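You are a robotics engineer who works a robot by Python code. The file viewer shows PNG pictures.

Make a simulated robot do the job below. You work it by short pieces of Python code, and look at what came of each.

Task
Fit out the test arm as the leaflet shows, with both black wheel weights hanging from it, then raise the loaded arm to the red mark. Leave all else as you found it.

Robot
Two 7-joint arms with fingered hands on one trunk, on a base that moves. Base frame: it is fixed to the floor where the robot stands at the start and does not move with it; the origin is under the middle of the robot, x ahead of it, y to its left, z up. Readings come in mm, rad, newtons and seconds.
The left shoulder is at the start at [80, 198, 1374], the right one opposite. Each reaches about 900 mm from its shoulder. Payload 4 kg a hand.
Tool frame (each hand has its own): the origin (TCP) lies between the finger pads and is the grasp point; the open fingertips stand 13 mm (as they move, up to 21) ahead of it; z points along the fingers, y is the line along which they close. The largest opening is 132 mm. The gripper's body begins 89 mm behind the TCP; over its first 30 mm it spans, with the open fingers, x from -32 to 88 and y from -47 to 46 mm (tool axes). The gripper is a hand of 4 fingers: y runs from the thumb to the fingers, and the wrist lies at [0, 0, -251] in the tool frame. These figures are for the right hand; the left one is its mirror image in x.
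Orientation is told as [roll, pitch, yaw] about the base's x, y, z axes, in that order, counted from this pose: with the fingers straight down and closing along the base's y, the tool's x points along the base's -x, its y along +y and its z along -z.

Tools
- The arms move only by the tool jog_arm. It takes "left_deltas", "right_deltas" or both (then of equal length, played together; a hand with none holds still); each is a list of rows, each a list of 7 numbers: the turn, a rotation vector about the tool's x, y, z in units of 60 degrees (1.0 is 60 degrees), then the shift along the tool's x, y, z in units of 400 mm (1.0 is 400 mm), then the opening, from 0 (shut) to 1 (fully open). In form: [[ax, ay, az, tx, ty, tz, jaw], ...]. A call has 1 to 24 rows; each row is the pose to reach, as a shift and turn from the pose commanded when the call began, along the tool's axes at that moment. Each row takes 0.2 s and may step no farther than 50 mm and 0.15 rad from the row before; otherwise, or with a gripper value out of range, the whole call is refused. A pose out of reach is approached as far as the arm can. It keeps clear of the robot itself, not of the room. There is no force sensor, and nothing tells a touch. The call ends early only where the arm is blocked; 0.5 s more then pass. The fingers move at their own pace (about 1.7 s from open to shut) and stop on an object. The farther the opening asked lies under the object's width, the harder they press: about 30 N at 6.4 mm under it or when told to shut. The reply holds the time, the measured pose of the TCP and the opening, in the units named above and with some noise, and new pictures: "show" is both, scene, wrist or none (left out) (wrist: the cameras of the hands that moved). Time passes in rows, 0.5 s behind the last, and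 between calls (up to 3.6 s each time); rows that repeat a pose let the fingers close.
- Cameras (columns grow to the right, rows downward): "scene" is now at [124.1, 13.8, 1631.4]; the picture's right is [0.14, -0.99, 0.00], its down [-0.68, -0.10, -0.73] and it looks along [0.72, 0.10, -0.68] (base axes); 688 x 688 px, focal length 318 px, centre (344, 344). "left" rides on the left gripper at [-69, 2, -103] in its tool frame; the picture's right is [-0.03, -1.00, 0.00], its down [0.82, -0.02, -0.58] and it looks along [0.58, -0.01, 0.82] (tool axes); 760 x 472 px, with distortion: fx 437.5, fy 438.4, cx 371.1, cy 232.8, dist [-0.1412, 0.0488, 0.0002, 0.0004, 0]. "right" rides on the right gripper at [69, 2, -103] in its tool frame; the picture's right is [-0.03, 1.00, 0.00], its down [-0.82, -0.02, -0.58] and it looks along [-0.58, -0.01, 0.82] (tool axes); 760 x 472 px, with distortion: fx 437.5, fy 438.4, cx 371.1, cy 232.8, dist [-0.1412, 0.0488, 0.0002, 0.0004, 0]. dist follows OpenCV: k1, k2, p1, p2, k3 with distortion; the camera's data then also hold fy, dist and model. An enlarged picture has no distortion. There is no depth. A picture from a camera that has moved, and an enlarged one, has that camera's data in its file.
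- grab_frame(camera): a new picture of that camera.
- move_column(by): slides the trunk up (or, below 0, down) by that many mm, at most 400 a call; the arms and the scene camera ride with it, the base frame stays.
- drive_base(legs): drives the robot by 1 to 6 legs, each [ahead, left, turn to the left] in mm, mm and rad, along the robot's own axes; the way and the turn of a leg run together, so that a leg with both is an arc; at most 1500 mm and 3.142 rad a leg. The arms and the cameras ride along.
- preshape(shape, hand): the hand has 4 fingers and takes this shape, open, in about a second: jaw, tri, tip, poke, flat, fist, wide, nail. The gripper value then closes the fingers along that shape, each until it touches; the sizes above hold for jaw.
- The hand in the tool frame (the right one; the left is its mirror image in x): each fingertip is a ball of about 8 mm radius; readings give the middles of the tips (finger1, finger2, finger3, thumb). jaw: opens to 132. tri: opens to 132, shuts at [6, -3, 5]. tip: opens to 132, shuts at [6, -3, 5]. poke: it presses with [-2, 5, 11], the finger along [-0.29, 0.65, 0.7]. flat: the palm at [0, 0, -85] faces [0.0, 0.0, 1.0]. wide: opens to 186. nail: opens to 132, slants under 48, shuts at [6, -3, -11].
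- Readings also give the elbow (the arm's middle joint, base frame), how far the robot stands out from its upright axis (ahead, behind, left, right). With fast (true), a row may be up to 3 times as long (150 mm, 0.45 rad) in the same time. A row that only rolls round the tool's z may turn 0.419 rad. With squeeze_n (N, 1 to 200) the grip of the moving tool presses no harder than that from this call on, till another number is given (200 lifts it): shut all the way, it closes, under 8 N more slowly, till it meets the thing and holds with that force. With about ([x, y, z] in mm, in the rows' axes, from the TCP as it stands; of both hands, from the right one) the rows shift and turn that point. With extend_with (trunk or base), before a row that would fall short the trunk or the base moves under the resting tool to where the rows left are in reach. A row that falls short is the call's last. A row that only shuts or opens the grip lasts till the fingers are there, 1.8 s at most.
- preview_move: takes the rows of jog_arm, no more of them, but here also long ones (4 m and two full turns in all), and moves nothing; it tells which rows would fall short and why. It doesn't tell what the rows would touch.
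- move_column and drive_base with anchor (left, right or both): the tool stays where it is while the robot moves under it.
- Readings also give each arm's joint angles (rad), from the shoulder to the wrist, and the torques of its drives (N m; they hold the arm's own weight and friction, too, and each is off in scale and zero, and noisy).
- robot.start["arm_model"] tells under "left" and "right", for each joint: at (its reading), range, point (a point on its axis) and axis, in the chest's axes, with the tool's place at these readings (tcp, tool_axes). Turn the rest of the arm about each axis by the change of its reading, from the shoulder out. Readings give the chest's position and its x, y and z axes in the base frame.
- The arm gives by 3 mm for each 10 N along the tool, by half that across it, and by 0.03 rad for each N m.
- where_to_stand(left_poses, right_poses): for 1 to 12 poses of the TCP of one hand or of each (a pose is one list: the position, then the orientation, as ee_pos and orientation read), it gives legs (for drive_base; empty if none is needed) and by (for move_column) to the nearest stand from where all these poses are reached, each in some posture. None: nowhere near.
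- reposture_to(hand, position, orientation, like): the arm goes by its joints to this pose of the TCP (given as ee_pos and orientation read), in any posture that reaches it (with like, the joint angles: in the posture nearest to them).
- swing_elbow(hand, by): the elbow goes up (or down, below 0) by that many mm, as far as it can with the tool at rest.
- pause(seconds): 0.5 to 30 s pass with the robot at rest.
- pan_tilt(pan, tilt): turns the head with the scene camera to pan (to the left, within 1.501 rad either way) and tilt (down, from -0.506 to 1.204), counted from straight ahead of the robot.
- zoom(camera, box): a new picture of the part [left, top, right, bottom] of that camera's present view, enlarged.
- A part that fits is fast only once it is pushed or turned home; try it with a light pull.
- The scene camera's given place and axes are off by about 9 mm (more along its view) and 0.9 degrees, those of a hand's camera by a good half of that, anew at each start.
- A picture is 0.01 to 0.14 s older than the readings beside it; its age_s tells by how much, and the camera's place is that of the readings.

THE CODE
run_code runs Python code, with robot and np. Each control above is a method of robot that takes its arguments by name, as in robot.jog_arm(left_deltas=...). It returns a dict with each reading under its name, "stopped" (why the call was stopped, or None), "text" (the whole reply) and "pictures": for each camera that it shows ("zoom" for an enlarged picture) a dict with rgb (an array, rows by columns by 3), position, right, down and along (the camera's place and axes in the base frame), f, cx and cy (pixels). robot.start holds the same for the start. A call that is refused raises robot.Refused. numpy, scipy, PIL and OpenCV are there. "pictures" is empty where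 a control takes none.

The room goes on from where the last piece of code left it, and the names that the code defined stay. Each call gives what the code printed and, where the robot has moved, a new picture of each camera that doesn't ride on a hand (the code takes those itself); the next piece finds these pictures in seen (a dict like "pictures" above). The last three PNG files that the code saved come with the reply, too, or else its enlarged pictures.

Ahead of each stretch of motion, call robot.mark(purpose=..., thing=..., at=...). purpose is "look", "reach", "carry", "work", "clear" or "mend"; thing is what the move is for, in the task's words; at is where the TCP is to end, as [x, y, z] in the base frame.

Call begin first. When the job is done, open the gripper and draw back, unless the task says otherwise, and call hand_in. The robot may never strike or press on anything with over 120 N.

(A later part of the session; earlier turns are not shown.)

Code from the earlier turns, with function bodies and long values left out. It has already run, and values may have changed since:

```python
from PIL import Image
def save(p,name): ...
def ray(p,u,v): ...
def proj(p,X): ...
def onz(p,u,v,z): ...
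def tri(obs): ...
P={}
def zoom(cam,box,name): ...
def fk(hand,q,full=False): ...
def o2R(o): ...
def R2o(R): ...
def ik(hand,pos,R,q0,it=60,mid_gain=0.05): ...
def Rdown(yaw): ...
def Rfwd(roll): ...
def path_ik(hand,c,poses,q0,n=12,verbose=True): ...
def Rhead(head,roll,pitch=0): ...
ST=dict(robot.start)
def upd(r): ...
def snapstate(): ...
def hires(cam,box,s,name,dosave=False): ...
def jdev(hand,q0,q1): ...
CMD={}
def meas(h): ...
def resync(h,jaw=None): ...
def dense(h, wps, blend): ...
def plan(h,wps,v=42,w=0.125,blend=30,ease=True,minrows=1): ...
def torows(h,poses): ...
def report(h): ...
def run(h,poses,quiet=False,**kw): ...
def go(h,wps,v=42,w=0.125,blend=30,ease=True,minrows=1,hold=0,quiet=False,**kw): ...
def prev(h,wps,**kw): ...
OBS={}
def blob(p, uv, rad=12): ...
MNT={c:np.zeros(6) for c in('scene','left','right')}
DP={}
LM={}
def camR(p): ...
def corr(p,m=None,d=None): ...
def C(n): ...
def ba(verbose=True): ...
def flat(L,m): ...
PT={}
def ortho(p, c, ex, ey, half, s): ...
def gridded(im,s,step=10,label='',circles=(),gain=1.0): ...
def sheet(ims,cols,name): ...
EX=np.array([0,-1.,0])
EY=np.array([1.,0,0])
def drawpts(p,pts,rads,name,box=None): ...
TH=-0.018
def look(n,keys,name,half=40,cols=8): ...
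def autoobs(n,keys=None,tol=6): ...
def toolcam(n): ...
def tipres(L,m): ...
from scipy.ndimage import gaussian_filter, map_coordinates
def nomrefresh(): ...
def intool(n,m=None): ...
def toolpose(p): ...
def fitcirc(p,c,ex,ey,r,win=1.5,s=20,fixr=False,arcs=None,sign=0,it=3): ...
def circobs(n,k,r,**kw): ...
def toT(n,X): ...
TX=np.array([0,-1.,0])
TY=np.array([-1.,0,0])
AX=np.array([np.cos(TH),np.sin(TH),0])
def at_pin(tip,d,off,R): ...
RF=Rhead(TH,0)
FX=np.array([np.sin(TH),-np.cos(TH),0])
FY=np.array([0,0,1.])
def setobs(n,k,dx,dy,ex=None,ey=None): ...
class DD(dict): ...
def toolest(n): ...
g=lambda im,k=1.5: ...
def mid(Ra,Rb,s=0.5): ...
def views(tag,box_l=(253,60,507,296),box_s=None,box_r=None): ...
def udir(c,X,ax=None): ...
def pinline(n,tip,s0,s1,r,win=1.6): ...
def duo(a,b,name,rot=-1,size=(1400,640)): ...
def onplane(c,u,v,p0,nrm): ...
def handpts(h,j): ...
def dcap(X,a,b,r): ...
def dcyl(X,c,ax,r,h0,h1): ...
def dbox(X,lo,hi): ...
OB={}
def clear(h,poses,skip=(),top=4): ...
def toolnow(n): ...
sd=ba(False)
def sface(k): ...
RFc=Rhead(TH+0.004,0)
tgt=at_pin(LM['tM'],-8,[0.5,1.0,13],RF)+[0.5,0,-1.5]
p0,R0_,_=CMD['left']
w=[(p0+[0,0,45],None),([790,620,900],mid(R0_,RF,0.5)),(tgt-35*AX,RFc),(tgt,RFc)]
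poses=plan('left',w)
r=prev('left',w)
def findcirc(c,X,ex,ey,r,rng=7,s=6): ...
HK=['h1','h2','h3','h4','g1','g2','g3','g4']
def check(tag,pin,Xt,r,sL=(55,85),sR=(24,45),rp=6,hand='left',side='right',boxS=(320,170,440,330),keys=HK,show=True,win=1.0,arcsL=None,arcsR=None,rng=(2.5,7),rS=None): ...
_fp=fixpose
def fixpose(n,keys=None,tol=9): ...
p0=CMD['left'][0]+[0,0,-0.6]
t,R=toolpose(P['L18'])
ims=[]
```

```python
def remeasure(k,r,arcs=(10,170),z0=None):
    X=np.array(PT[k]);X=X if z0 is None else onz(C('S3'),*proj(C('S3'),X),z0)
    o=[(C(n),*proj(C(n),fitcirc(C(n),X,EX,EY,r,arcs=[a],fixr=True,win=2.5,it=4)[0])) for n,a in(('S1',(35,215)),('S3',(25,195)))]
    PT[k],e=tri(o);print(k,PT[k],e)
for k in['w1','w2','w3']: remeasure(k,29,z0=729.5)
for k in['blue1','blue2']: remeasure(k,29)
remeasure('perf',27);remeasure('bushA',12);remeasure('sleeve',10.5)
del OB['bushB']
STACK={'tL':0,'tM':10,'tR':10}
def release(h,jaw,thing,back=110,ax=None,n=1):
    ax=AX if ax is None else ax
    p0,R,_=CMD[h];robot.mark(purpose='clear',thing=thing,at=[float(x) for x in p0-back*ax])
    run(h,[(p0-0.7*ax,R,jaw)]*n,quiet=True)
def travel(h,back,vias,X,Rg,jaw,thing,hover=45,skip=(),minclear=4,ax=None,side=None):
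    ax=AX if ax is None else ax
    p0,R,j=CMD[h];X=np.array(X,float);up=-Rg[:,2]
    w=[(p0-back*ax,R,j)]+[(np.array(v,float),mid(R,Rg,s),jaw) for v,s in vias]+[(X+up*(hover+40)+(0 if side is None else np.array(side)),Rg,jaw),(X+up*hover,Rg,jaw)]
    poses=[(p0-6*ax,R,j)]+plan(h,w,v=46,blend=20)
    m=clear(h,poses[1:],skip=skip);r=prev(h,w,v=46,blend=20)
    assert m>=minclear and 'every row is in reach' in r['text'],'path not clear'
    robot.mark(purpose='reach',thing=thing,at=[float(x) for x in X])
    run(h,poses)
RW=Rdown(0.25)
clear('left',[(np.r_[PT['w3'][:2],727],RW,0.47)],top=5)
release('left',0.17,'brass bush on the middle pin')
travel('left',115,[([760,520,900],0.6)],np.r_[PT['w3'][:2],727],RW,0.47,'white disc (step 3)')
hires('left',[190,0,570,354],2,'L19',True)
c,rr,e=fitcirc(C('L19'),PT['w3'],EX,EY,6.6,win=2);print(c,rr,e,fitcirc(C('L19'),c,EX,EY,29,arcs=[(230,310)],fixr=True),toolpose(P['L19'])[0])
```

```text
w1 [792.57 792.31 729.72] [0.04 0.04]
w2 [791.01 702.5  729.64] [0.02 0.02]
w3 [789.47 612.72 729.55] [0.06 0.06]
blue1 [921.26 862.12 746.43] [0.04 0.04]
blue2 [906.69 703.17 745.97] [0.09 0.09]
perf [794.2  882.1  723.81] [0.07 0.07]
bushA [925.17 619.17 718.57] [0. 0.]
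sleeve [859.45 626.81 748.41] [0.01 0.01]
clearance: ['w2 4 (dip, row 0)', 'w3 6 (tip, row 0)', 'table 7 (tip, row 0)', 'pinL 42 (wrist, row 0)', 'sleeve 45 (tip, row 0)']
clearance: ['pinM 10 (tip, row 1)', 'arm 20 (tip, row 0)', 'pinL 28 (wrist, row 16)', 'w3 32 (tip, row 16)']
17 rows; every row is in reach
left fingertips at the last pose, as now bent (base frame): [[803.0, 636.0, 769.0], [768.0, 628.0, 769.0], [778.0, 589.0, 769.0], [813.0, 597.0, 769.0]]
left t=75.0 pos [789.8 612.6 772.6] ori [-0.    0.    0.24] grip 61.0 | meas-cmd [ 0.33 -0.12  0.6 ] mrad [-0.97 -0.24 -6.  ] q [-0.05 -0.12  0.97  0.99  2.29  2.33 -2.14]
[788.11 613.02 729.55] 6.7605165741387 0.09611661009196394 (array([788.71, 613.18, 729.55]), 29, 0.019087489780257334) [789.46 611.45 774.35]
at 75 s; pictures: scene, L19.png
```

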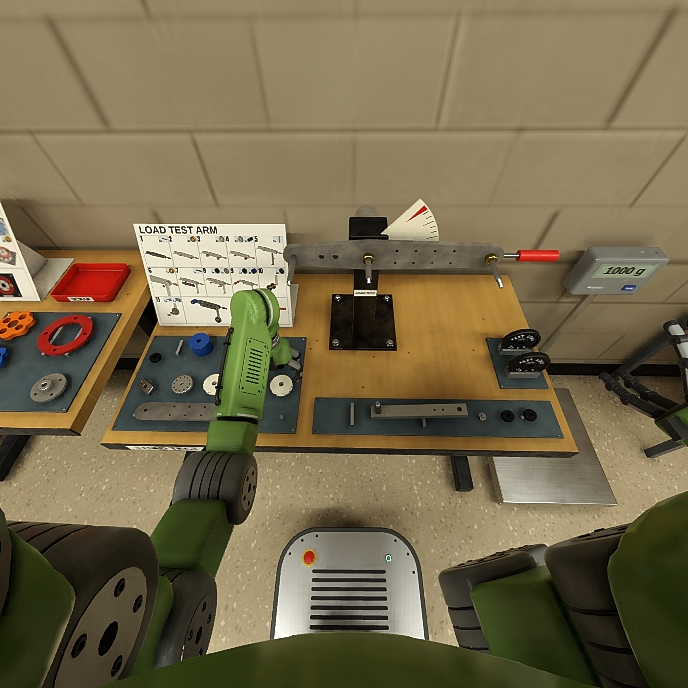

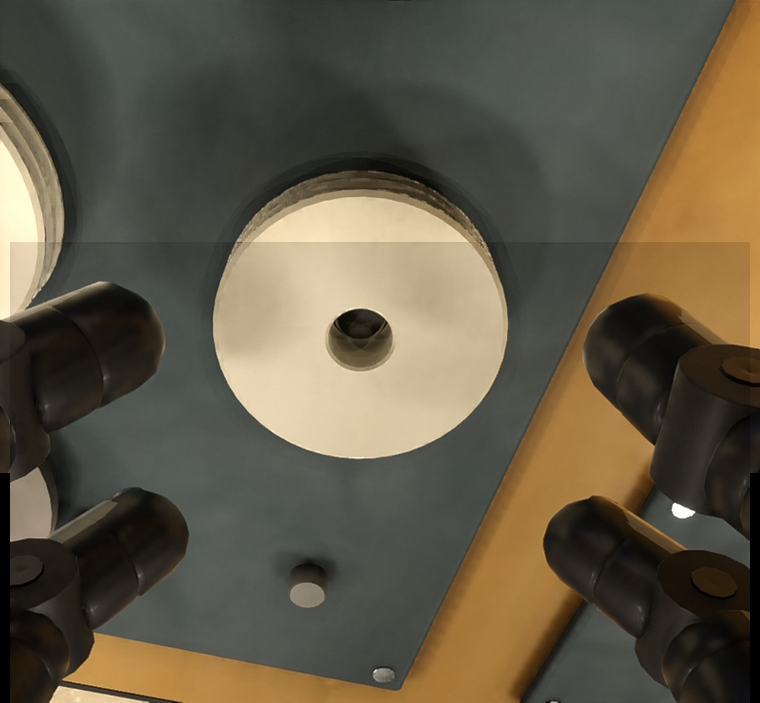

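```python
def descend(h,n,c,z,steps=(0.25,0.65,0.9,1.0)):
    # c: where the TCP is to be in x,y as seen in picture n ; z: true height wanted
    t,_=toolnow(n);tc=toolpose(P[n])[0];p0,R,j=CMD[h]
    pg=np.r_[p0[:2]+(np.array(c)[:2]-tc[:2]),z-(t[2]-p0[2])]
    run(h,[(np.r_[p0[:2]+(pg[:2]-p0[:2])*min(1,s*2),p0[2]+(pg[2]-p0[2])*s],R,j) for s in steps])
def grip(h,sq,n=4):
    p,R,_=CMD[h];run(h,[(p,R,0.0)]*n,squeeze_n=sq);print(ST[h+'_fingertips'])
def lift(h,zs=(5,13,24)):
    p,R,j=CMD[h];run(h,[(p+[0,0,z],R,j) for z in zs],quiet=True)
def inhand(h,tag,Xt,r,rout=None,arcs=None):
    hires(h,[190,100,570,336],2,'G'+tag);c=intool('G'+tag)
    X=findcirc(c,Xt,TX,TY,r,3);X,rr,e=fitcirc(c,X,TX,TY,r,win=0.9);print('hole in tool',X,'r %.2f e %.2f'%(rr,e))
    if rout: print('rim',fitcirc(c,X,TX,TY,rout,win=1.5,arcs=arcs))
    return X
descend('left','L19',[788.5,613.1],727.0)
grip('left',20)
robot.mark(purpose='carry',thing='white disc onto the middle pin (step 3)',at=[914,391,1030])
lift('left')
X=inhand('left','20',[0,0,-2.5],6.6,29,[(235,305),(-10,10),(170,190)])
save(P['G20'],'b1.png')
```

```text
left t=76.9 pos [789.5 613.9 727.7] ori [-0.   -0.    0.24] grip 61.0 | meas-cmd [ 1.   -0.47  2.35] mrad [-0.73 -1.21 -6.  ] q [-0.04 -0.09  0.83  0.99  2.39  2.16 -2.04]
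left t=78.7 pos [789.8 614.4 726.9] ori [-0.   -0.    0.24] grip 41.7 | meas-cmd [1.3  0.03 1.55] mrad [-0.73 -1.21 -6.  ] q [-0.04 -0.08  0.83  0.99  2.39  2.16 -2.04]
[[-18.3, 29.1, 4.8], [18.2, 28.1, 4.9], [17.9, -28.0, 4.0], [-18.5, -26.9, 4.8]]
hole in tool [ 1.05  0.98 -2.5 ] r 6.89 e 0.05
rim (array([ 0.23,  0.95, -2.5 ]), np.float64(28.991814042969057), 0.024300142968378652)
at 80 s; pictures: scene, b1.png
```

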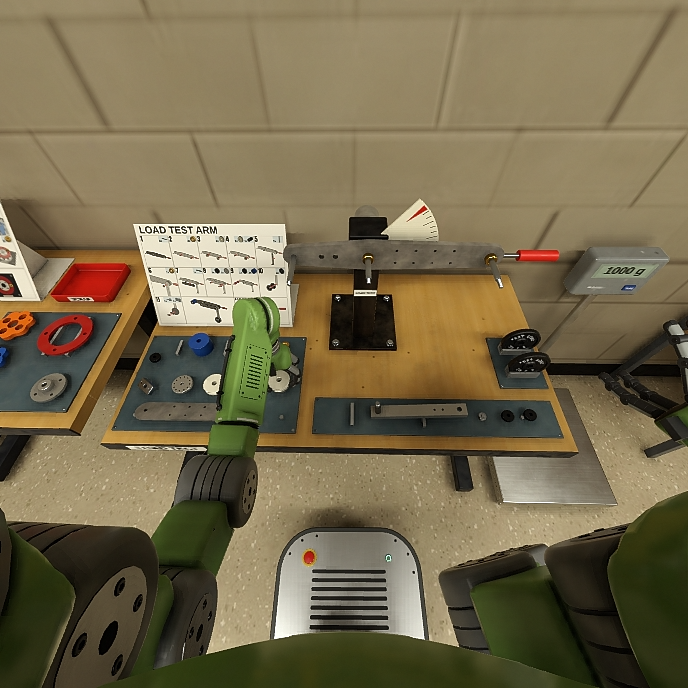

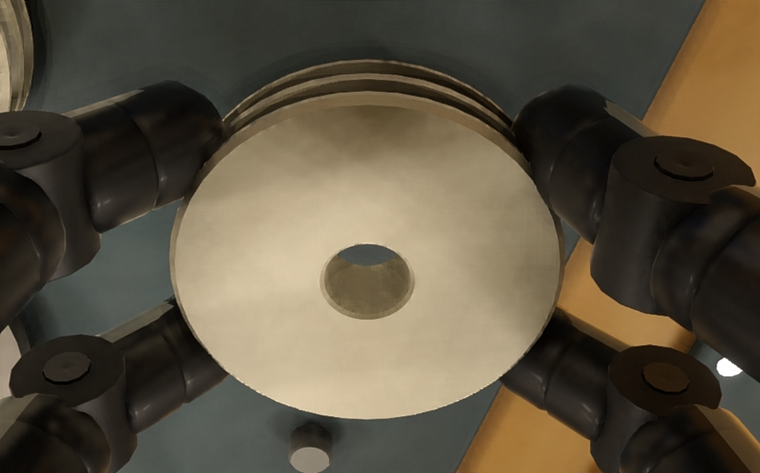

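```python
PINOFF={'tR':-0.1,'tM':0.28,'tL':0.0}
_pl=pinline
def pinline(n,tip,s0,s1=None,r=6,win=1.8):
    if s0 is None:
        k=[k for k in PINOFF if np.allclose(LM[k],tip)][0];return PINOFF[k],0,udir(C(n),np.array(tip)),None
    return _pl(n,tip,s0,s1,r,win)
NOPIN=(None,None)
def carry(h,tgt,Rt,vias,up=45,skip=(),minclear=4,lead=35,ax=None,v=42,w_=0.125):
    ax=AX if ax is None else ax
    p0,R,_=CMD[h]
    w=[(p0+[0,0,up],None)]+[(np.array(x,float),mid(R,Rt,s)) for x,s in vias]+[(tgt-lead*ax,Rt),(tgt,Rt)]
    m=clear(h,plan(h,w,v=v,w=w_),skip=skip);r=prev(h,w,v=v,w=w_)
    assert m>=minclear and 'every row is in reach' in r['text'],'path not clear'
    go(h,w,hold=1,v=v,w=w_)
def slide(h,ss,trim=(0,0),ax=None,R=None,quiet=False):
    ax=AX if ax is None else ax
    p,R0_,j=CMD[h];p=p+[0,trim[0],trim[1]];run(h,[(p+s*ax,R0_ if R is None else R,j) for s in ss],quiet=quiet)
del OB['w3']
RFc=Rhead(TH+0.007,0,0.003)
BM=(320,300,440,430);BR=(320,170,440,330)
tgt=at_pin(LM['tM'],-8,[0.5,1.0,13],RF)+[0.5,1.0,-2.3]
carry('left',tgt,RFc,[([770,520,900],0.5)])
o=check('21','tM',[0.5,1.0,-2.5],6.8,sL=NOPIN,sR=(35,65),boxS=BM)
```

```text
clearance: ['pinM 12 (tip, row 15)', 'pinL 30 (wrist, row 0)', 'sleeve 38 (tip, row 0)', 'table 49 (tip, row 0)']
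16 rows; every row is in reach
left fingertips at the last pose, as now bent (base frame): [[838.0, 421.0, 1049.0], [838.0, 420.0, 1013.0], [836.0, 364.0, 1013.0], [837.0, 365.0, 1050.0]]
left t=83.6 pos [ 831.2  392.2 1030.8] ori [ 0.29 -1.57 -0.31] grip 41.2 | meas-cmd [-1.51 -0.01  1.87] mrad [ 1.1   0.62 -5.  ] q [-0.81 -0.31  0.65  1.72  1.72  1.05 -0.92]
  fix H21 ['h1', 'g2'] [ 0.44 -0.59  0.11  0.47  0.06  0.02] maxres 0.5
H21 r 6.37 e 0.02 HOLE-PIN -0.52 (pin 0.28 r 0.00) u [ 0.02  1.   -0.04] rel [-24.84  -0.23   0.39]
V21 r 6.83 e 0.03 HOLE-PIN 0.52 (pin 0.72 r 5.80) u [0.   0.01 1.  ] rel [-24.84  -3.09   1.27]
tool [ 830.87  391.07 1031.53] rel [-22.34  -1.16   0.8 ] axis [ 0.05 -2.91]
tri rel [-24.13  -0.41   0.7 ] [0.69 0.69] in tool [ 0.1   0.76 -1.79]
at 84 s; pictures: scene, c21.png
```

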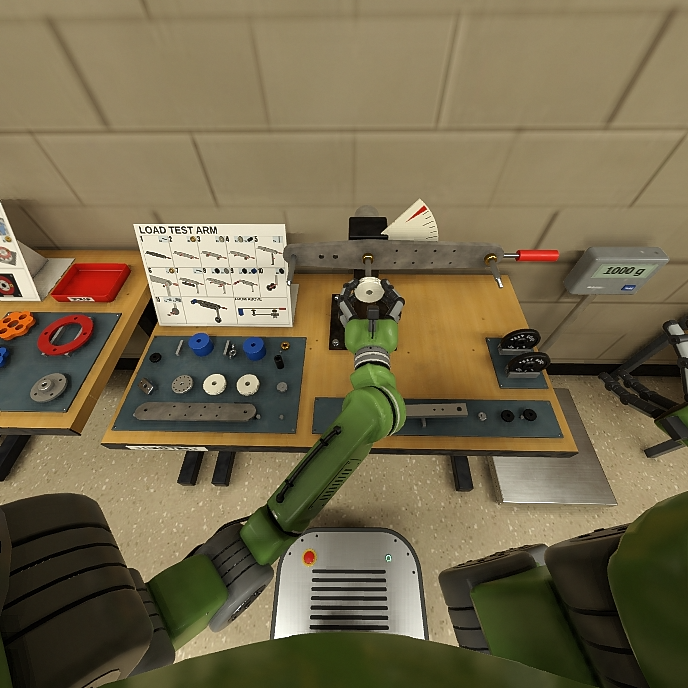

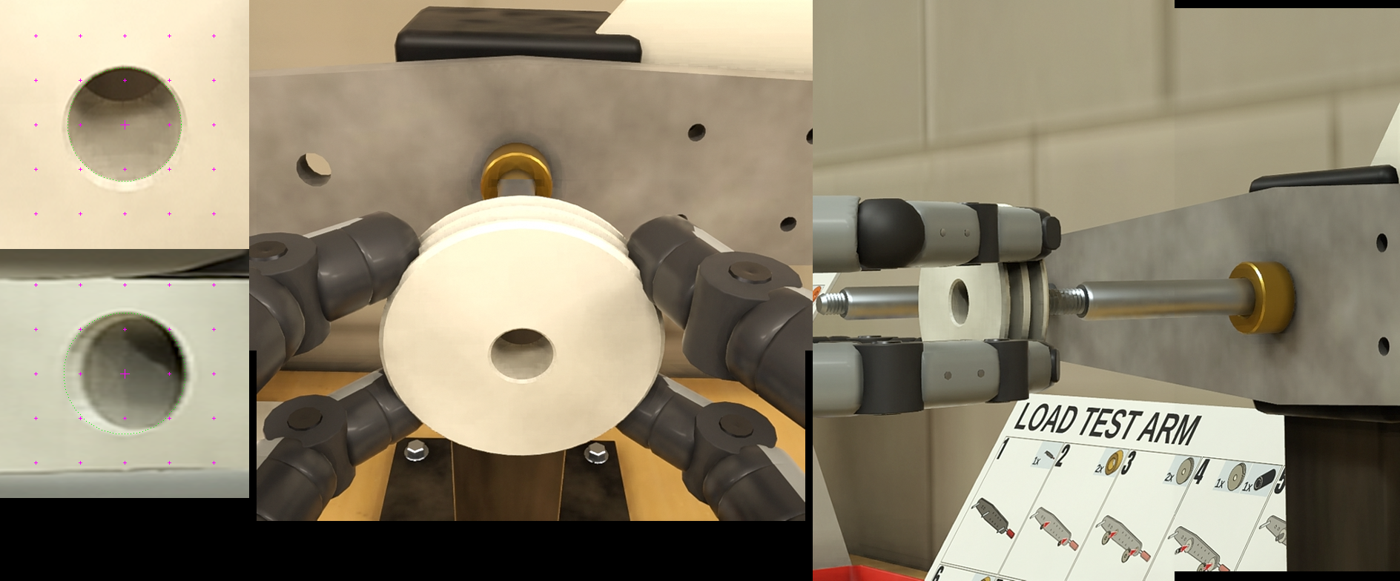

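```python
def homecheck(tag,pin,box,Xt=None,h='left',side='right'):
    hires(h,[190,0,570,354],2,'L'+tag);hires(side,list(box),6,'R'+tag)
    t,R=toolnow('L'+tag);print('TCP along pin',(t-LM[pin])@np.stack([AX,-FX,FY],1))
    duo('L'+tag,'R'+tag,'c%s.png'%tag,rot=-1 if side=='right' else 1,size=(1200,520))
slide('left',(5,12,18,22,25,28,32,40,54,68,78,83,85.5,85.5),trim=(0.4,-0.5))
homecheck('22','tM',BM)
```

```text
left t=86.9 pos [ 913.9  391.4 1029.3] ori [ 0.23 -1.57 -0.24] grip 41.2 | meas-cmd [-4.3   0.33  0.87] mrad [ 0.39 -1.25 -5.  ] q [-0.66 -0.1   0.62  1.49  1.86  0.88 -0.9 ]
TCP along pin [59.76 -0.23  0.35]
at 87 s; pictures: scene, c22.png
```

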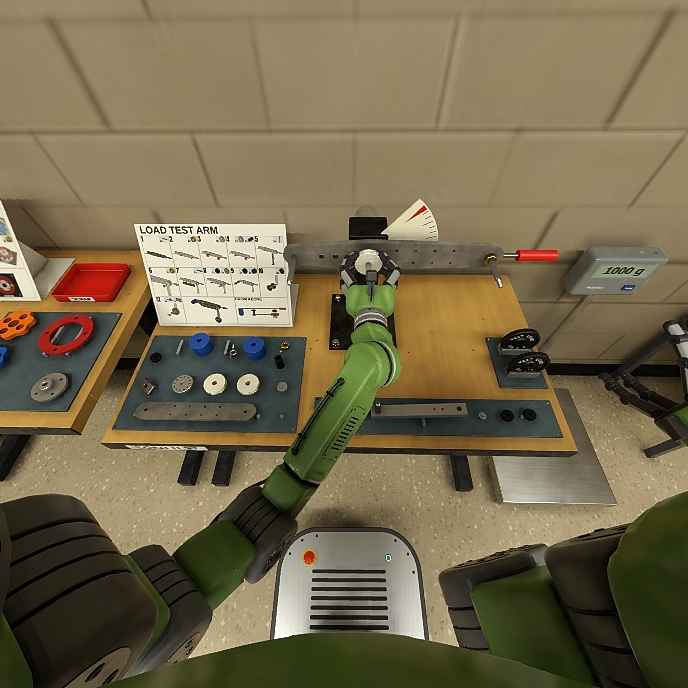

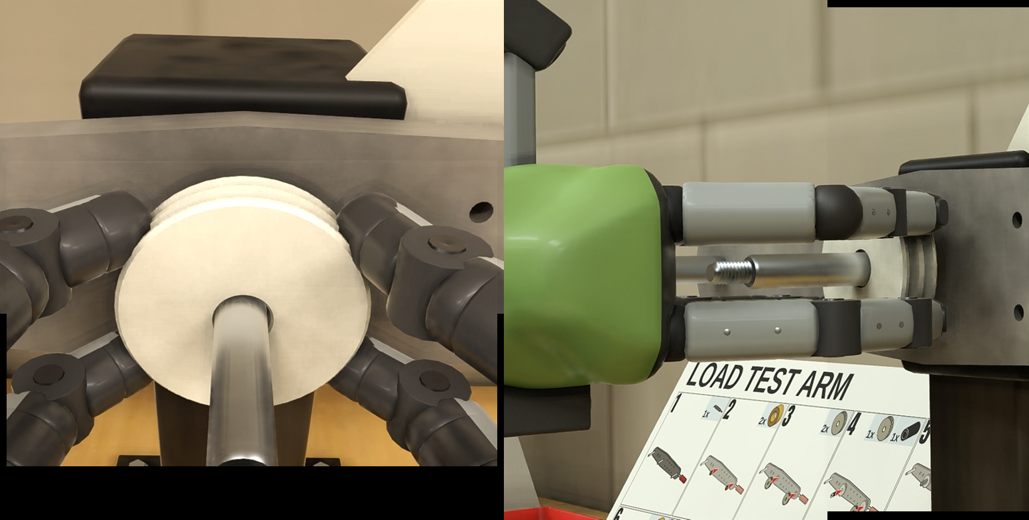

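```python
def pick_round(k,tag,rout,z,sq,arcs=[(230,310)],rh=6.6):
    hires('left',[190,0,570,354],2,'L'+tag);n='L'+tag
    c=findcirc(C(n),PT[k],EX,EY,rh,4);c,rr,e=fitcirc(C(n),c,EX,EY,rh,win=0.9);print(k,'seen at',c,'r %.2f'%rr,'expected',PT[k])
    assert np.linalg.norm(c-PT[k])<4
    descend('left',n,c,z);grip('left',sq)
release('left',0.47,'white disc on the middle pin')
travel('left',105,[([760,560,900],0.6)],np.r_[PT['w2'][:2],727],RW,0.47,'second white disc (step 3)')
pick_round('w2','23',29,727.0,20)
robot.mark(purpose='carry',thing='second white disc onto the right pin (step 3)',at=[908,131,1030])
lift('left');X=inhand('left','24',[0,0,-2.5],6.6,29,[(235,305),(-10,10),(170,190)])
assert abs(X[0])<2.5 and abs(X[1])<2.5 and ST['left_grip_width']>35
del OB['w2']
RFr=Rhead(TH+0.006,0,0.0)
tgt=at_pin(LM['tR'],-8,[0.5,1.0,13],RF)+[1.5,1.0,-1.8]
carry('left',tgt,RFr,[([750,430,900],0.5)])
o=check('25','tR',[0.5,1.0,-2.5],6.8,sL=NOPIN,sR=(35,65),boxS=BR)
```

```text
clearance: ['pinM 26 (tip, row 1)', 'arm 27 (tip, row 0)', 'w2 32 (tip, row 16)', 'w1 34 (tip, row 16)']
17 rows; every row is in reach
left fingertips at the last pose, as now bent (base frame): [[800.0, 746.0, 768.0], [766.0, 736.0, 769.0], [785.0, 661.0, 769.0], [820.0, 669.0, 769.0]]
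left t=92.6 pos [793.1 704.1 773.7] ori [-0.    0.    0.24] grip 61.9 | meas-cmd [2.09 1.6  1.7 ] mrad [-1.46  1.7  -9.  ] q [ 0.16 -0.09  1.    0.92  2.31  2.29 -2.33]
w2 seen at [791.4  703.81 729.64] r 6.27 expected [791.01 702.5  729.64]
left t=93.7 pos [791.2 703.9 727.4] ori [-0.    0.    0.24] grip 61.9 | meas-cmd [1.35 0.52 2.44] mrad [-0.97 -0.24 -9.  ] q [ 0.16 -0.06  0.86  0.92  2.41  2.13 -2.22]
left t=95.9 pos [791.  704.4 727.1] ori [-0.    0.    0.24] grip 40.2 | meas-cmd [1.15 1.02 2.14] mrad [-0.97 -0.24 -9.  ] q [ 0.16 -0.07  0.86  0.93  2.41  2.12 -2.22]
[[-18.0, 29.4, 5.0], [17.9, 29.3, 5.0], [17.3, -27.6, 4.7], [-19.4, -27.1, 5.4]]
hole in tool [ 1.32  1.3  -2.5 ] r 6.89 e 0.06
rim (array([ 0.73,  1.67, -2.5 ]), np.float64(28.688656102747057), 0.049729188830406015)
clearance: ['pinR 11 (tip, row 17)', 'table 49 (tip, row 0)', 'w1 52 (dist, row 0)', 'pinL 58 (cam, row 4)']
18 rows; every row is in reach
left fingertips at the last pose, as now bent (base frame): [[825.0, 162.0, 1050.0], [825.0, 162.0, 1014.0], [824.0, 105.0, 1014.0], [824.0, 106.0, 1051.0]]
left t=101.9 pos [ 819.7  132.4 1032.6] ori [ 0.65 -1.57 -0.66] grip 40.8 | meas-cmd [-1.41 -0.53  3.14] mrad [ 0.49  0.63 -1.  ] q [-1.17  0.46  0.48  0.84  1.27  1.37 -0.61]
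  fix H25 ['h4', 'g4'] [ 0.99 -0.    0.12 -0.09  0.44  0.23] maxres 0.3
  fix V25 ['g1', 'g4'] [-0.55  0.    0.14  0.32 -0.67 -0.23] maxres 5.8
H25 r 6.41 e 0.02 HOLE-PIN -0.75 (pin -0.10 r 0.00) u [ 0.02  1.   -0.03] rel [-24.64  -0.79   1.8 ]
V25 r 6.30 e 0.02 HOLE-PIN 2.11 (pin 0.72 r 5.95) u [0.   0.02 1.  ] rel [-24.64  -0.76   2.85]
tool [ 818.46  131.01 1032.9 ] rel [-22.14  -1.93   2.14] axis [-0.39 -2.48]
tri rel [-25.11  -0.93   2.57] [0.38 0.38] in tool [-0.42  1.01 -2.97]
at 102 s; pictures: scene, c25.png
```

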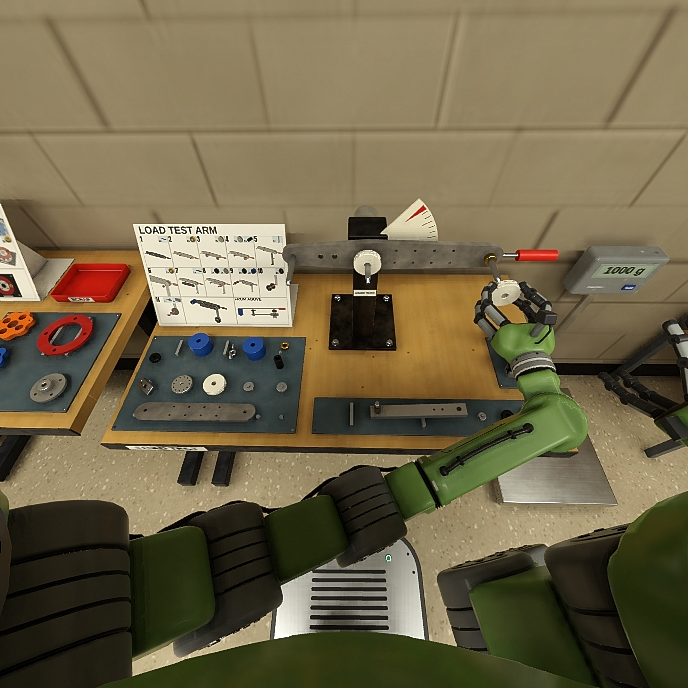

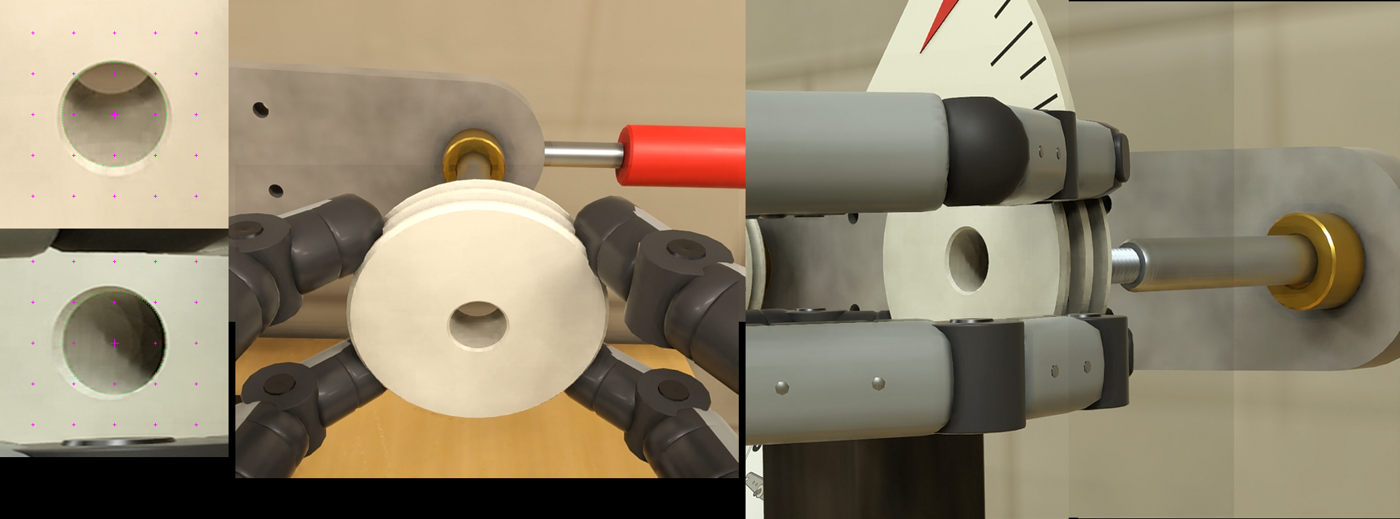

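```python
_fp2=fixpose
def fixpose(n,keys=None,tol=9):
    if n[0]=='V': return
    _fp2(n,keys,tol)
def along(n,pin): return (toolest(n)[0]-LM[pin])@AX
def pushes(D,slow=8):
    ss=[2,5,slow+1];
    while D-ss[-1]>24: ss.append(ss[-1]+14)
    return [s for s in ss if s<D-8]+[D-8,D-2.5,D,D]
slide('left',(5,12,20,26),trim=(0.5,-1.8))
o=check('26','tR',[0.5,1.0,-2.5],6.5,sL=NOPIN,sR=(50,70),boxS=BR,show=False)
assert max(abs(np.array(o)))<1.6
D=67.7+2.5-along('H26','tR');print(D)
slide('left',pushes(D),trim=(-o[0]*0.8,-o[1]*0.8))
homecheck('27','tR',(320,130,440,290))
```

```text
left t=103.2 pos [ 845.4  131.5 1029.9] ori [ 0.81 -1.57 -0.83] grip 40.8 | meas-cmd [-1.71 -1.46  2.24] mrad [ 1.32  1.22 -5.  ] q [-1.12  0.52  0.44  0.78  1.29  1.31 -0.56]
H26 r 6.40 e 0.03 HOLE-PIN 0.54 (pin -0.10 r 0.00) u [ 0.02  1.   -0.05] rel [ 1.48  0.43 -0.22]
V26 r 6.29 e 0.02 HOLE-PIN 0.14 (pin 0.08 r 5.95) u [0.   0.02 1.  ] rel [1.48 0.08 0.22]
tool [ 844.59  131.72 1030.91] rel [ 3.98 -0.76  0.15] axis [ 1.92 -0.9 ]
tri rel [1.48 0.32 0.05] [0.24 0.24] in tool [ 0.1   1.09 -2.5 ]
66.21819664926564
left t=105.7 pos [ 909.7  131.3 1029.4] ori [ 1.05 -1.57 -1.06] grip 40.8 | meas-cmd [-3.61 -0.04  1.86] mrad [ 1.57  0.88 -6.  ] q [-1.02  0.72  0.3   0.62  1.29  1.18 -0.4 ]
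TCP along pin [68.1  -1.49 -1.26]
at 106 s; pictures: scene, c27.png
```

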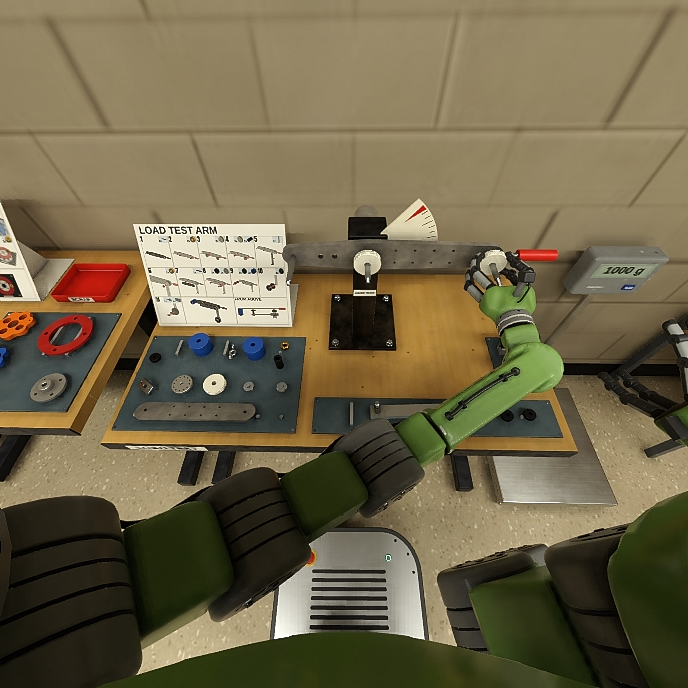

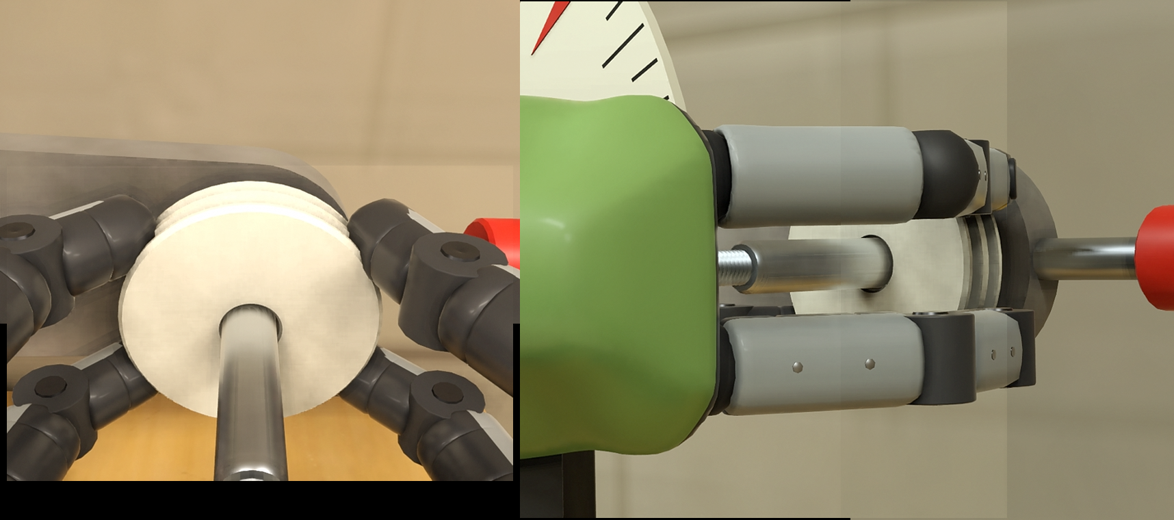

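```python
RW1=Rdown(0.5)
clear('left',[(np.r_[PT['w1'][:2],727],RW1,0.47)],top=4)
release('left',0.47,'white disc on the right pin')
travel('left',110,[([750,500,900],0.55)],np.r_[PT['w1'][:2],727],RW1,0.47,'third white disc (step 4)')
hires('right',[320,130,440,290],6,'R28')
pick_round('w1','28',29,727.0,20)
robot.mark(purpose='carry',thing='third white disc onto the right pin (step 4)',at=[893,131,1030])
lift('left');X=inhand('left','29',[0,0,-2.5],6.6,29,[(235,305),(-10,10),(170,190)])
assert abs(X[0])<2.5 and abs(X[1])<2.5 and ST['left_grip_width']>35
del OB['w1']
tgt=at_pin(LM['tR'],-8,[0.5,1.0,13],RF)+[1.5,1.3,-3.2]
carry('left',tgt,RFr,[([750,470,900],0.5)])
o=check('30','tR',[0.5,1.0,-2.5],6.5,sL=NOPIN,sR=(28,42),boxS=BR)
```

```text
clearance: ['w1 6 (tip, row 0)', 'table 7 (tip, row 0)', 'perf 9 (dist, row 0)', 'wing 38 (dip, row 0)']
clearance: ['pinR 25 (tip, row 1)', 'handle 25 (tip, row 0)', 'arm 28 (tip, row 0)', 'w1 32 (tip, row 19)']
20 rows; every row is in reach
left fingertips at the last pose, as now bent (base frame): [[792.0, 835.0, 769.0], [760.0, 819.0, 769.0], [797.0, 750.0, 769.0], [830.0, 767.0, 769.0]]
left t=111.9 pos [796.2 796.1 776.2] ori [-0.   0.   0.5] grip 62.5 | meas-cmd [3.63 3.79 4.2 ] mrad [-4.47 -0.16 -3.  ] q [ 0.36  0.02  0.96  0.81  2.35  2.24 -2.23]
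w1 seen at [794.12 794.33 729.72] r 6.35 expected [792.57 792.31 729.72]
left t=113.9 pos [792.5 791.7 723.8] ori [-0.   0.   0.5] grip 62.5 | meas-cmd [2.64 1.13 2.11] mrad [-3.51 -1.91 -3.  ] q [ 0.35  0.03  0.82  0.83  2.45  2.06 -2.12]
left t=115.6 pos [792.1 791.6 724. ] ori [-0.   0.   0.5] grip 42.2 | meas-cmd [2.24 1.03 2.31] mrad [-3.51 -1.91 -3.  ] q [ 0.35  0.03  0.82  0.83  2.45  2.06 -2.12]
[[-18.9, 30.9, 4.9], [17.8, 27.5, 4.3], [17.7, -24.9, 3.7], [-18.3, -27.5, 5.2]]
hole in tool [ 0.72  1.84 -2.5 ] r 7.12 e 0.05
rim (array([ 0.27,  2.16, -2.5 ]), np.float64(29.6507751247576), 0.0575781568999858)
clearance: ['pinR 10 (tip, row 19)', 'table 46 (tip, row 0)', 'perf 54 (tip, row 0)', 'wing 67 (tip, row 0)']
20 rows; every row is in reach
left fingertips at the last pose, as now bent (base frame): [[825.0, 164.0, 1048.0], [824.0, 161.0, 1012.0], [823.0, 108.0, 1012.0], [824.0, 105.0, 1049.0]]
left t=122.0 pos [ 819.9  131.4 1030.3] ori [-0.15 -1.57  0.14] grip 42.0 | meas-cmd [-1.21 -1.83  2.24] mrad [-0.53  3.76 -4.  ] q [-1.17  0.45  0.51  0.8   1.27  1.37 -0.59]
  fix H30 ['h4', 'g4'] [-0.17  0.07 -0.18 -0.1  -0.28  0.03] maxres 0.3
H30 r 6.61 e 0.03 HOLE-PIN -0.10 (pin -0.10 r 0.00) u [ 0.02  1.   -0.03] rel [-23.48  -0.18   0.69]
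V30 r 6.80 e 0.07 HOLE-PIN 3.62 (pin -0.02 r 5.95) u [0.   0.02 1.  ] rel [-23.48   3.52   3.54]
tool [ 819.61  131.03 1030.87] rel [-20.98  -1.9    0.11] axis [ 1.55 -3.63]
tri rel [-26.73  -0.21   3.35] [0.28 0.28] in tool [-3.22  1.7  -5.76]
at 122 s; pictures: scene, c30.png
```

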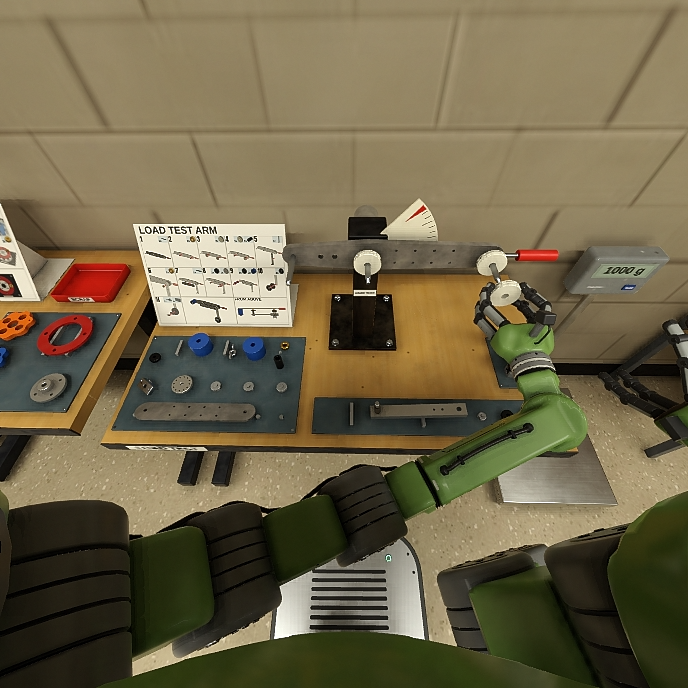

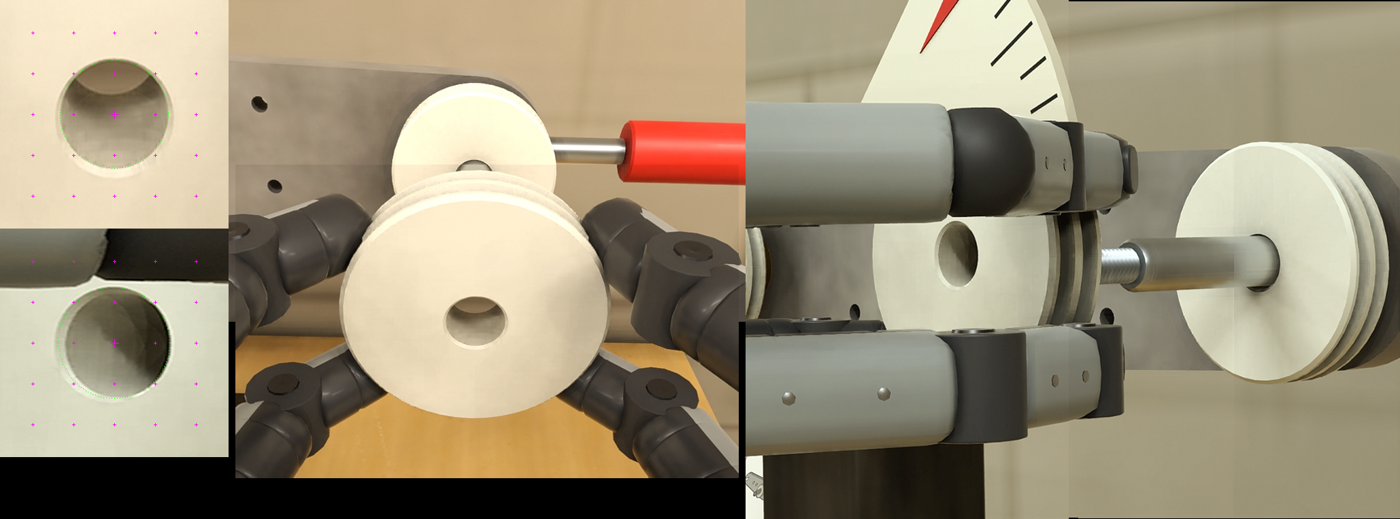

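```python
def edgepts(p,c,ex,ey,r,win,arcs=None,s=20):
    half=r+win+1.5;im=gaussian_filter(ortho(p,c,ex,ey,half,s).astype(float),(1.5,1.5,0))
    ang=np.arange(0,360,3.)
    if arcs: ang=np.array([a for a in ang if any((a-a0)%360<=(a1-a0)%360 for a0,a1 in arcs)])
    ang=np.radians(ang);rr=np.arange(r-win,r+win,0.04)
    X=half*s-0.5+np.outer(np.cos(ang),rr)*s;Y=half*s-0.5-np.outer(np.sin(ang),rr)*s
    pr=np.stack([map_coordinates(np.sqrt(im[...,i]),[Y,X],order=1) for i in range(3)],-1)
    gr=np.linalg.norm(np.gradient(pr,axis=1),axis=2);j=gr.argmax(1);ok=(j>1)&(j<len(rr)-2)
    return np.array(c)+np.outer((rr[j]*np.cos(ang))[ok],ex)+np.outer((rr[j]*np.sin(ang))[ok],ey)
for n,z in(('H25',-2.9),('H30',-5.8)):
    c=intool(n);X=fitcirc(c,findcirc(c,[0,1,z],TX,TY,6.6,4),TX,TY,6.6,win=.9)[0];print(n,X)
sheet([gridded(ortho(intool(n),X,TX,TY,33,9),9,circles=[27.7,29],gain=0.6) for n,X in(('H25',[0.2,1.1,-2.9]),('H30',[-2.3,1.8,-5.8]))],2,'b1.png')
```

```text
H25 [ 0.05  1.16 -2.9 ]
H30 [-2.94  1.81 -5.8 ]
at 122 s; pictures: b1.png
```

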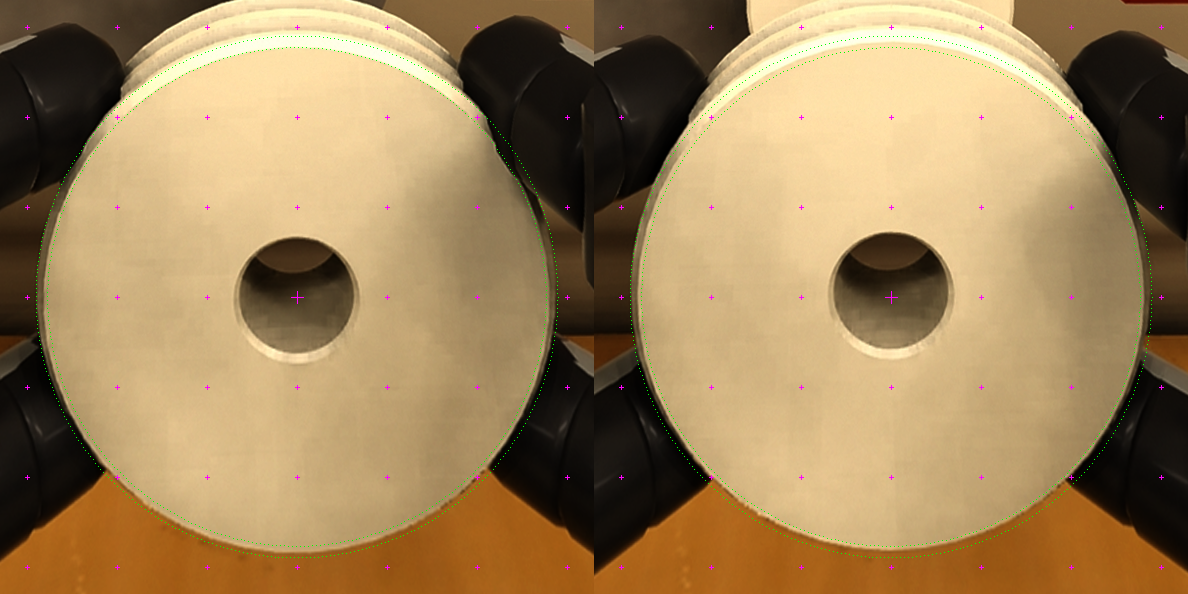

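```python
slide('left',(2,6,13,21,27),trim=(-0.2,-3.4))
o=check('31','tR',[-3.0,1.8,-5.8],6.5,sL=NOPIN,sR=(45,58),boxS=BR,show=False)
assert max(abs(np.array(o)))<1.6
D=55.9+3-along('H31','tR');print(D)
slide('left',pushes(D),trim=(-o[0]*0.8,-o[1]*0.8))
homecheck('32','tR',(320,130,440,290))
```

```text
left t=123.5 pos [ 845.5  133.3 1027.1] ori [-0.1  -1.57  0.09] grip 42.0 | meas-cmd [-2.61  0.76  2.44] mrad [-0.43  4.78 -2.  ] q [-1.12  0.51  0.47  0.75  1.28  1.31 -0.54]
  fix H31 ['g4'] [ 1.14  0.63  0.33 -0.42  0.58 -0.05] maxres 0.1
H31 r 6.39 e 0.04 HOLE-PIN 1.46 (pin -0.10 r 0.00) u [ 0.02  1.   -0.06] rel [-1.75  1.4   0.74]
V31 r 6.31 e 0.02 HOLE-PIN 0.47 (pin 0.12 r 5.95) u [0.   0.02 1.  ] rel [-1.75 -0.62  0.6 ]
tool [ 844.66  132.06 1028.52] rel [ 4.04 -0.42 -2.24] axis [ 1.46 -4.01]
tri rel [-0.5   1.19  0.28] [0.41 0.41] in tool [-2.5   1.61 -4.54]
54.85874553934472
left t=125.8 pos [ 899.2  131.1 1026.1] ori [-0.09 -1.57  0.07] grip 41.9 | meas-cmd [-3.76  0.72  1.82] mrad [-0.13  1.79 -2.  ] q [-1.04  0.68  0.34  0.61  1.28  1.2  -0.41]
TCP along pin [57.5  -0.91 -4.66]
at 126 s; pictures: scene, c32.png
```

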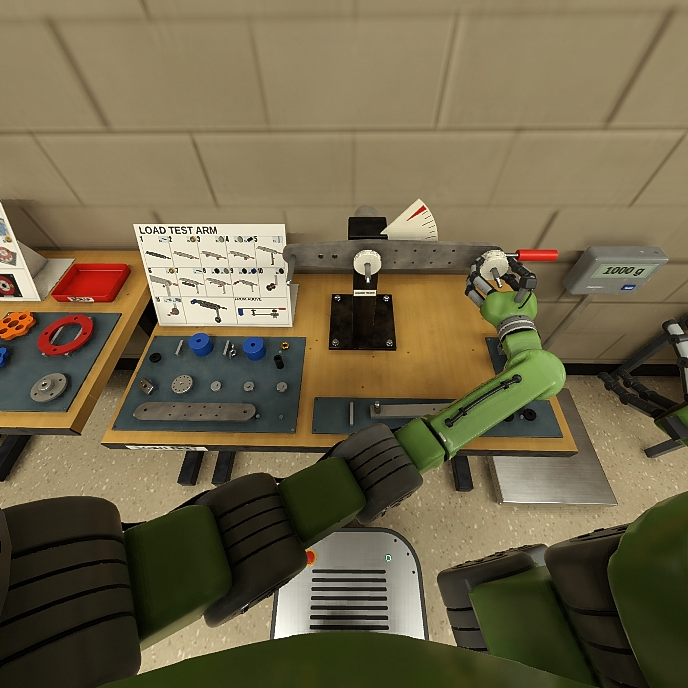

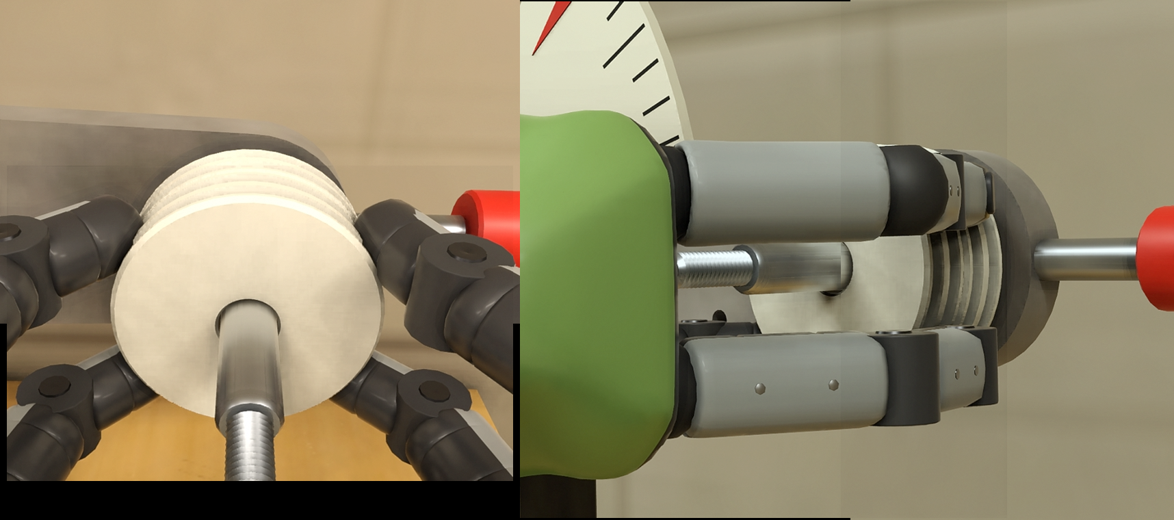

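```python
RS=Rdown(0.1)
XS=np.r_[PT['sleeve'][:2],732.5]-RS@[-18,0,0]
clear('left',[(XS,RS,0.27)],top=4)
release('left',0.47,'white disc on the right pin')
travel('left',100,[([740,450,900],0.55)],XS,RS,0.27,'black sleeve (step 4)',hover=32,side=[-35,10,0])
hires('right',[320,130,440,290],6,'R33')
hires('left',[190,0,570,354],2,'L33')
c=findcirc(C('L33'),PT['sleeve'],EX,EY,6.6,4);c,rr,e=fitcirc(C('L33'),c,EX,EY,6.6,win=0.9);print(c,rr,e,fitcirc(C('L33'),c,EX,EY,10.3,arcs=[(180,360)],win=0.8),toolpose(P['L33'])[0])
duo('L33','R33','b1.png',size=(1200,560))
```

```text
clearance: ['sleeve 7 (tip, row 0)', 'table 12 (tip, row 0)', 'blue2 24 (dip, row 0)', 'pinL 27 (wrist, row 0)']
clearance: ['sleeve 11 (tip, row 17)', 'pinL 15 (wrist, row 17)', 'pinR 24 (tip, row 1)', 'handle 34 (tip, row 0)']
18 rows; every row is in reach
left fingertips at the last pose, as now bent (base frame): [[857.0, 667.0, 761.0], [821.0, 661.0, 761.0], [829.0, 583.0, 761.0], [865.0, 587.0, 761.0]]
left t=131.9 pos [842.4 623.9 764.9] ori [-0.   0.   0.1] grip 35.6 | meas-cmd [ 0.86 -1.11  0.4 ] mrad [-4.08  0.61 -5.  ] q [-0.02  0.11  0.89  0.74  2.39  2.17 -2.22]
[860.66 626.17 748.41] 6.942593914477414 0.020050503609439385 (array([860.85, 626.21, 748.41]), np.float64(10.867006274176369), 0.02029227209560346) [843.9  622.44 766.6 ]
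at 132 s; pictures: scene, b1.png
```

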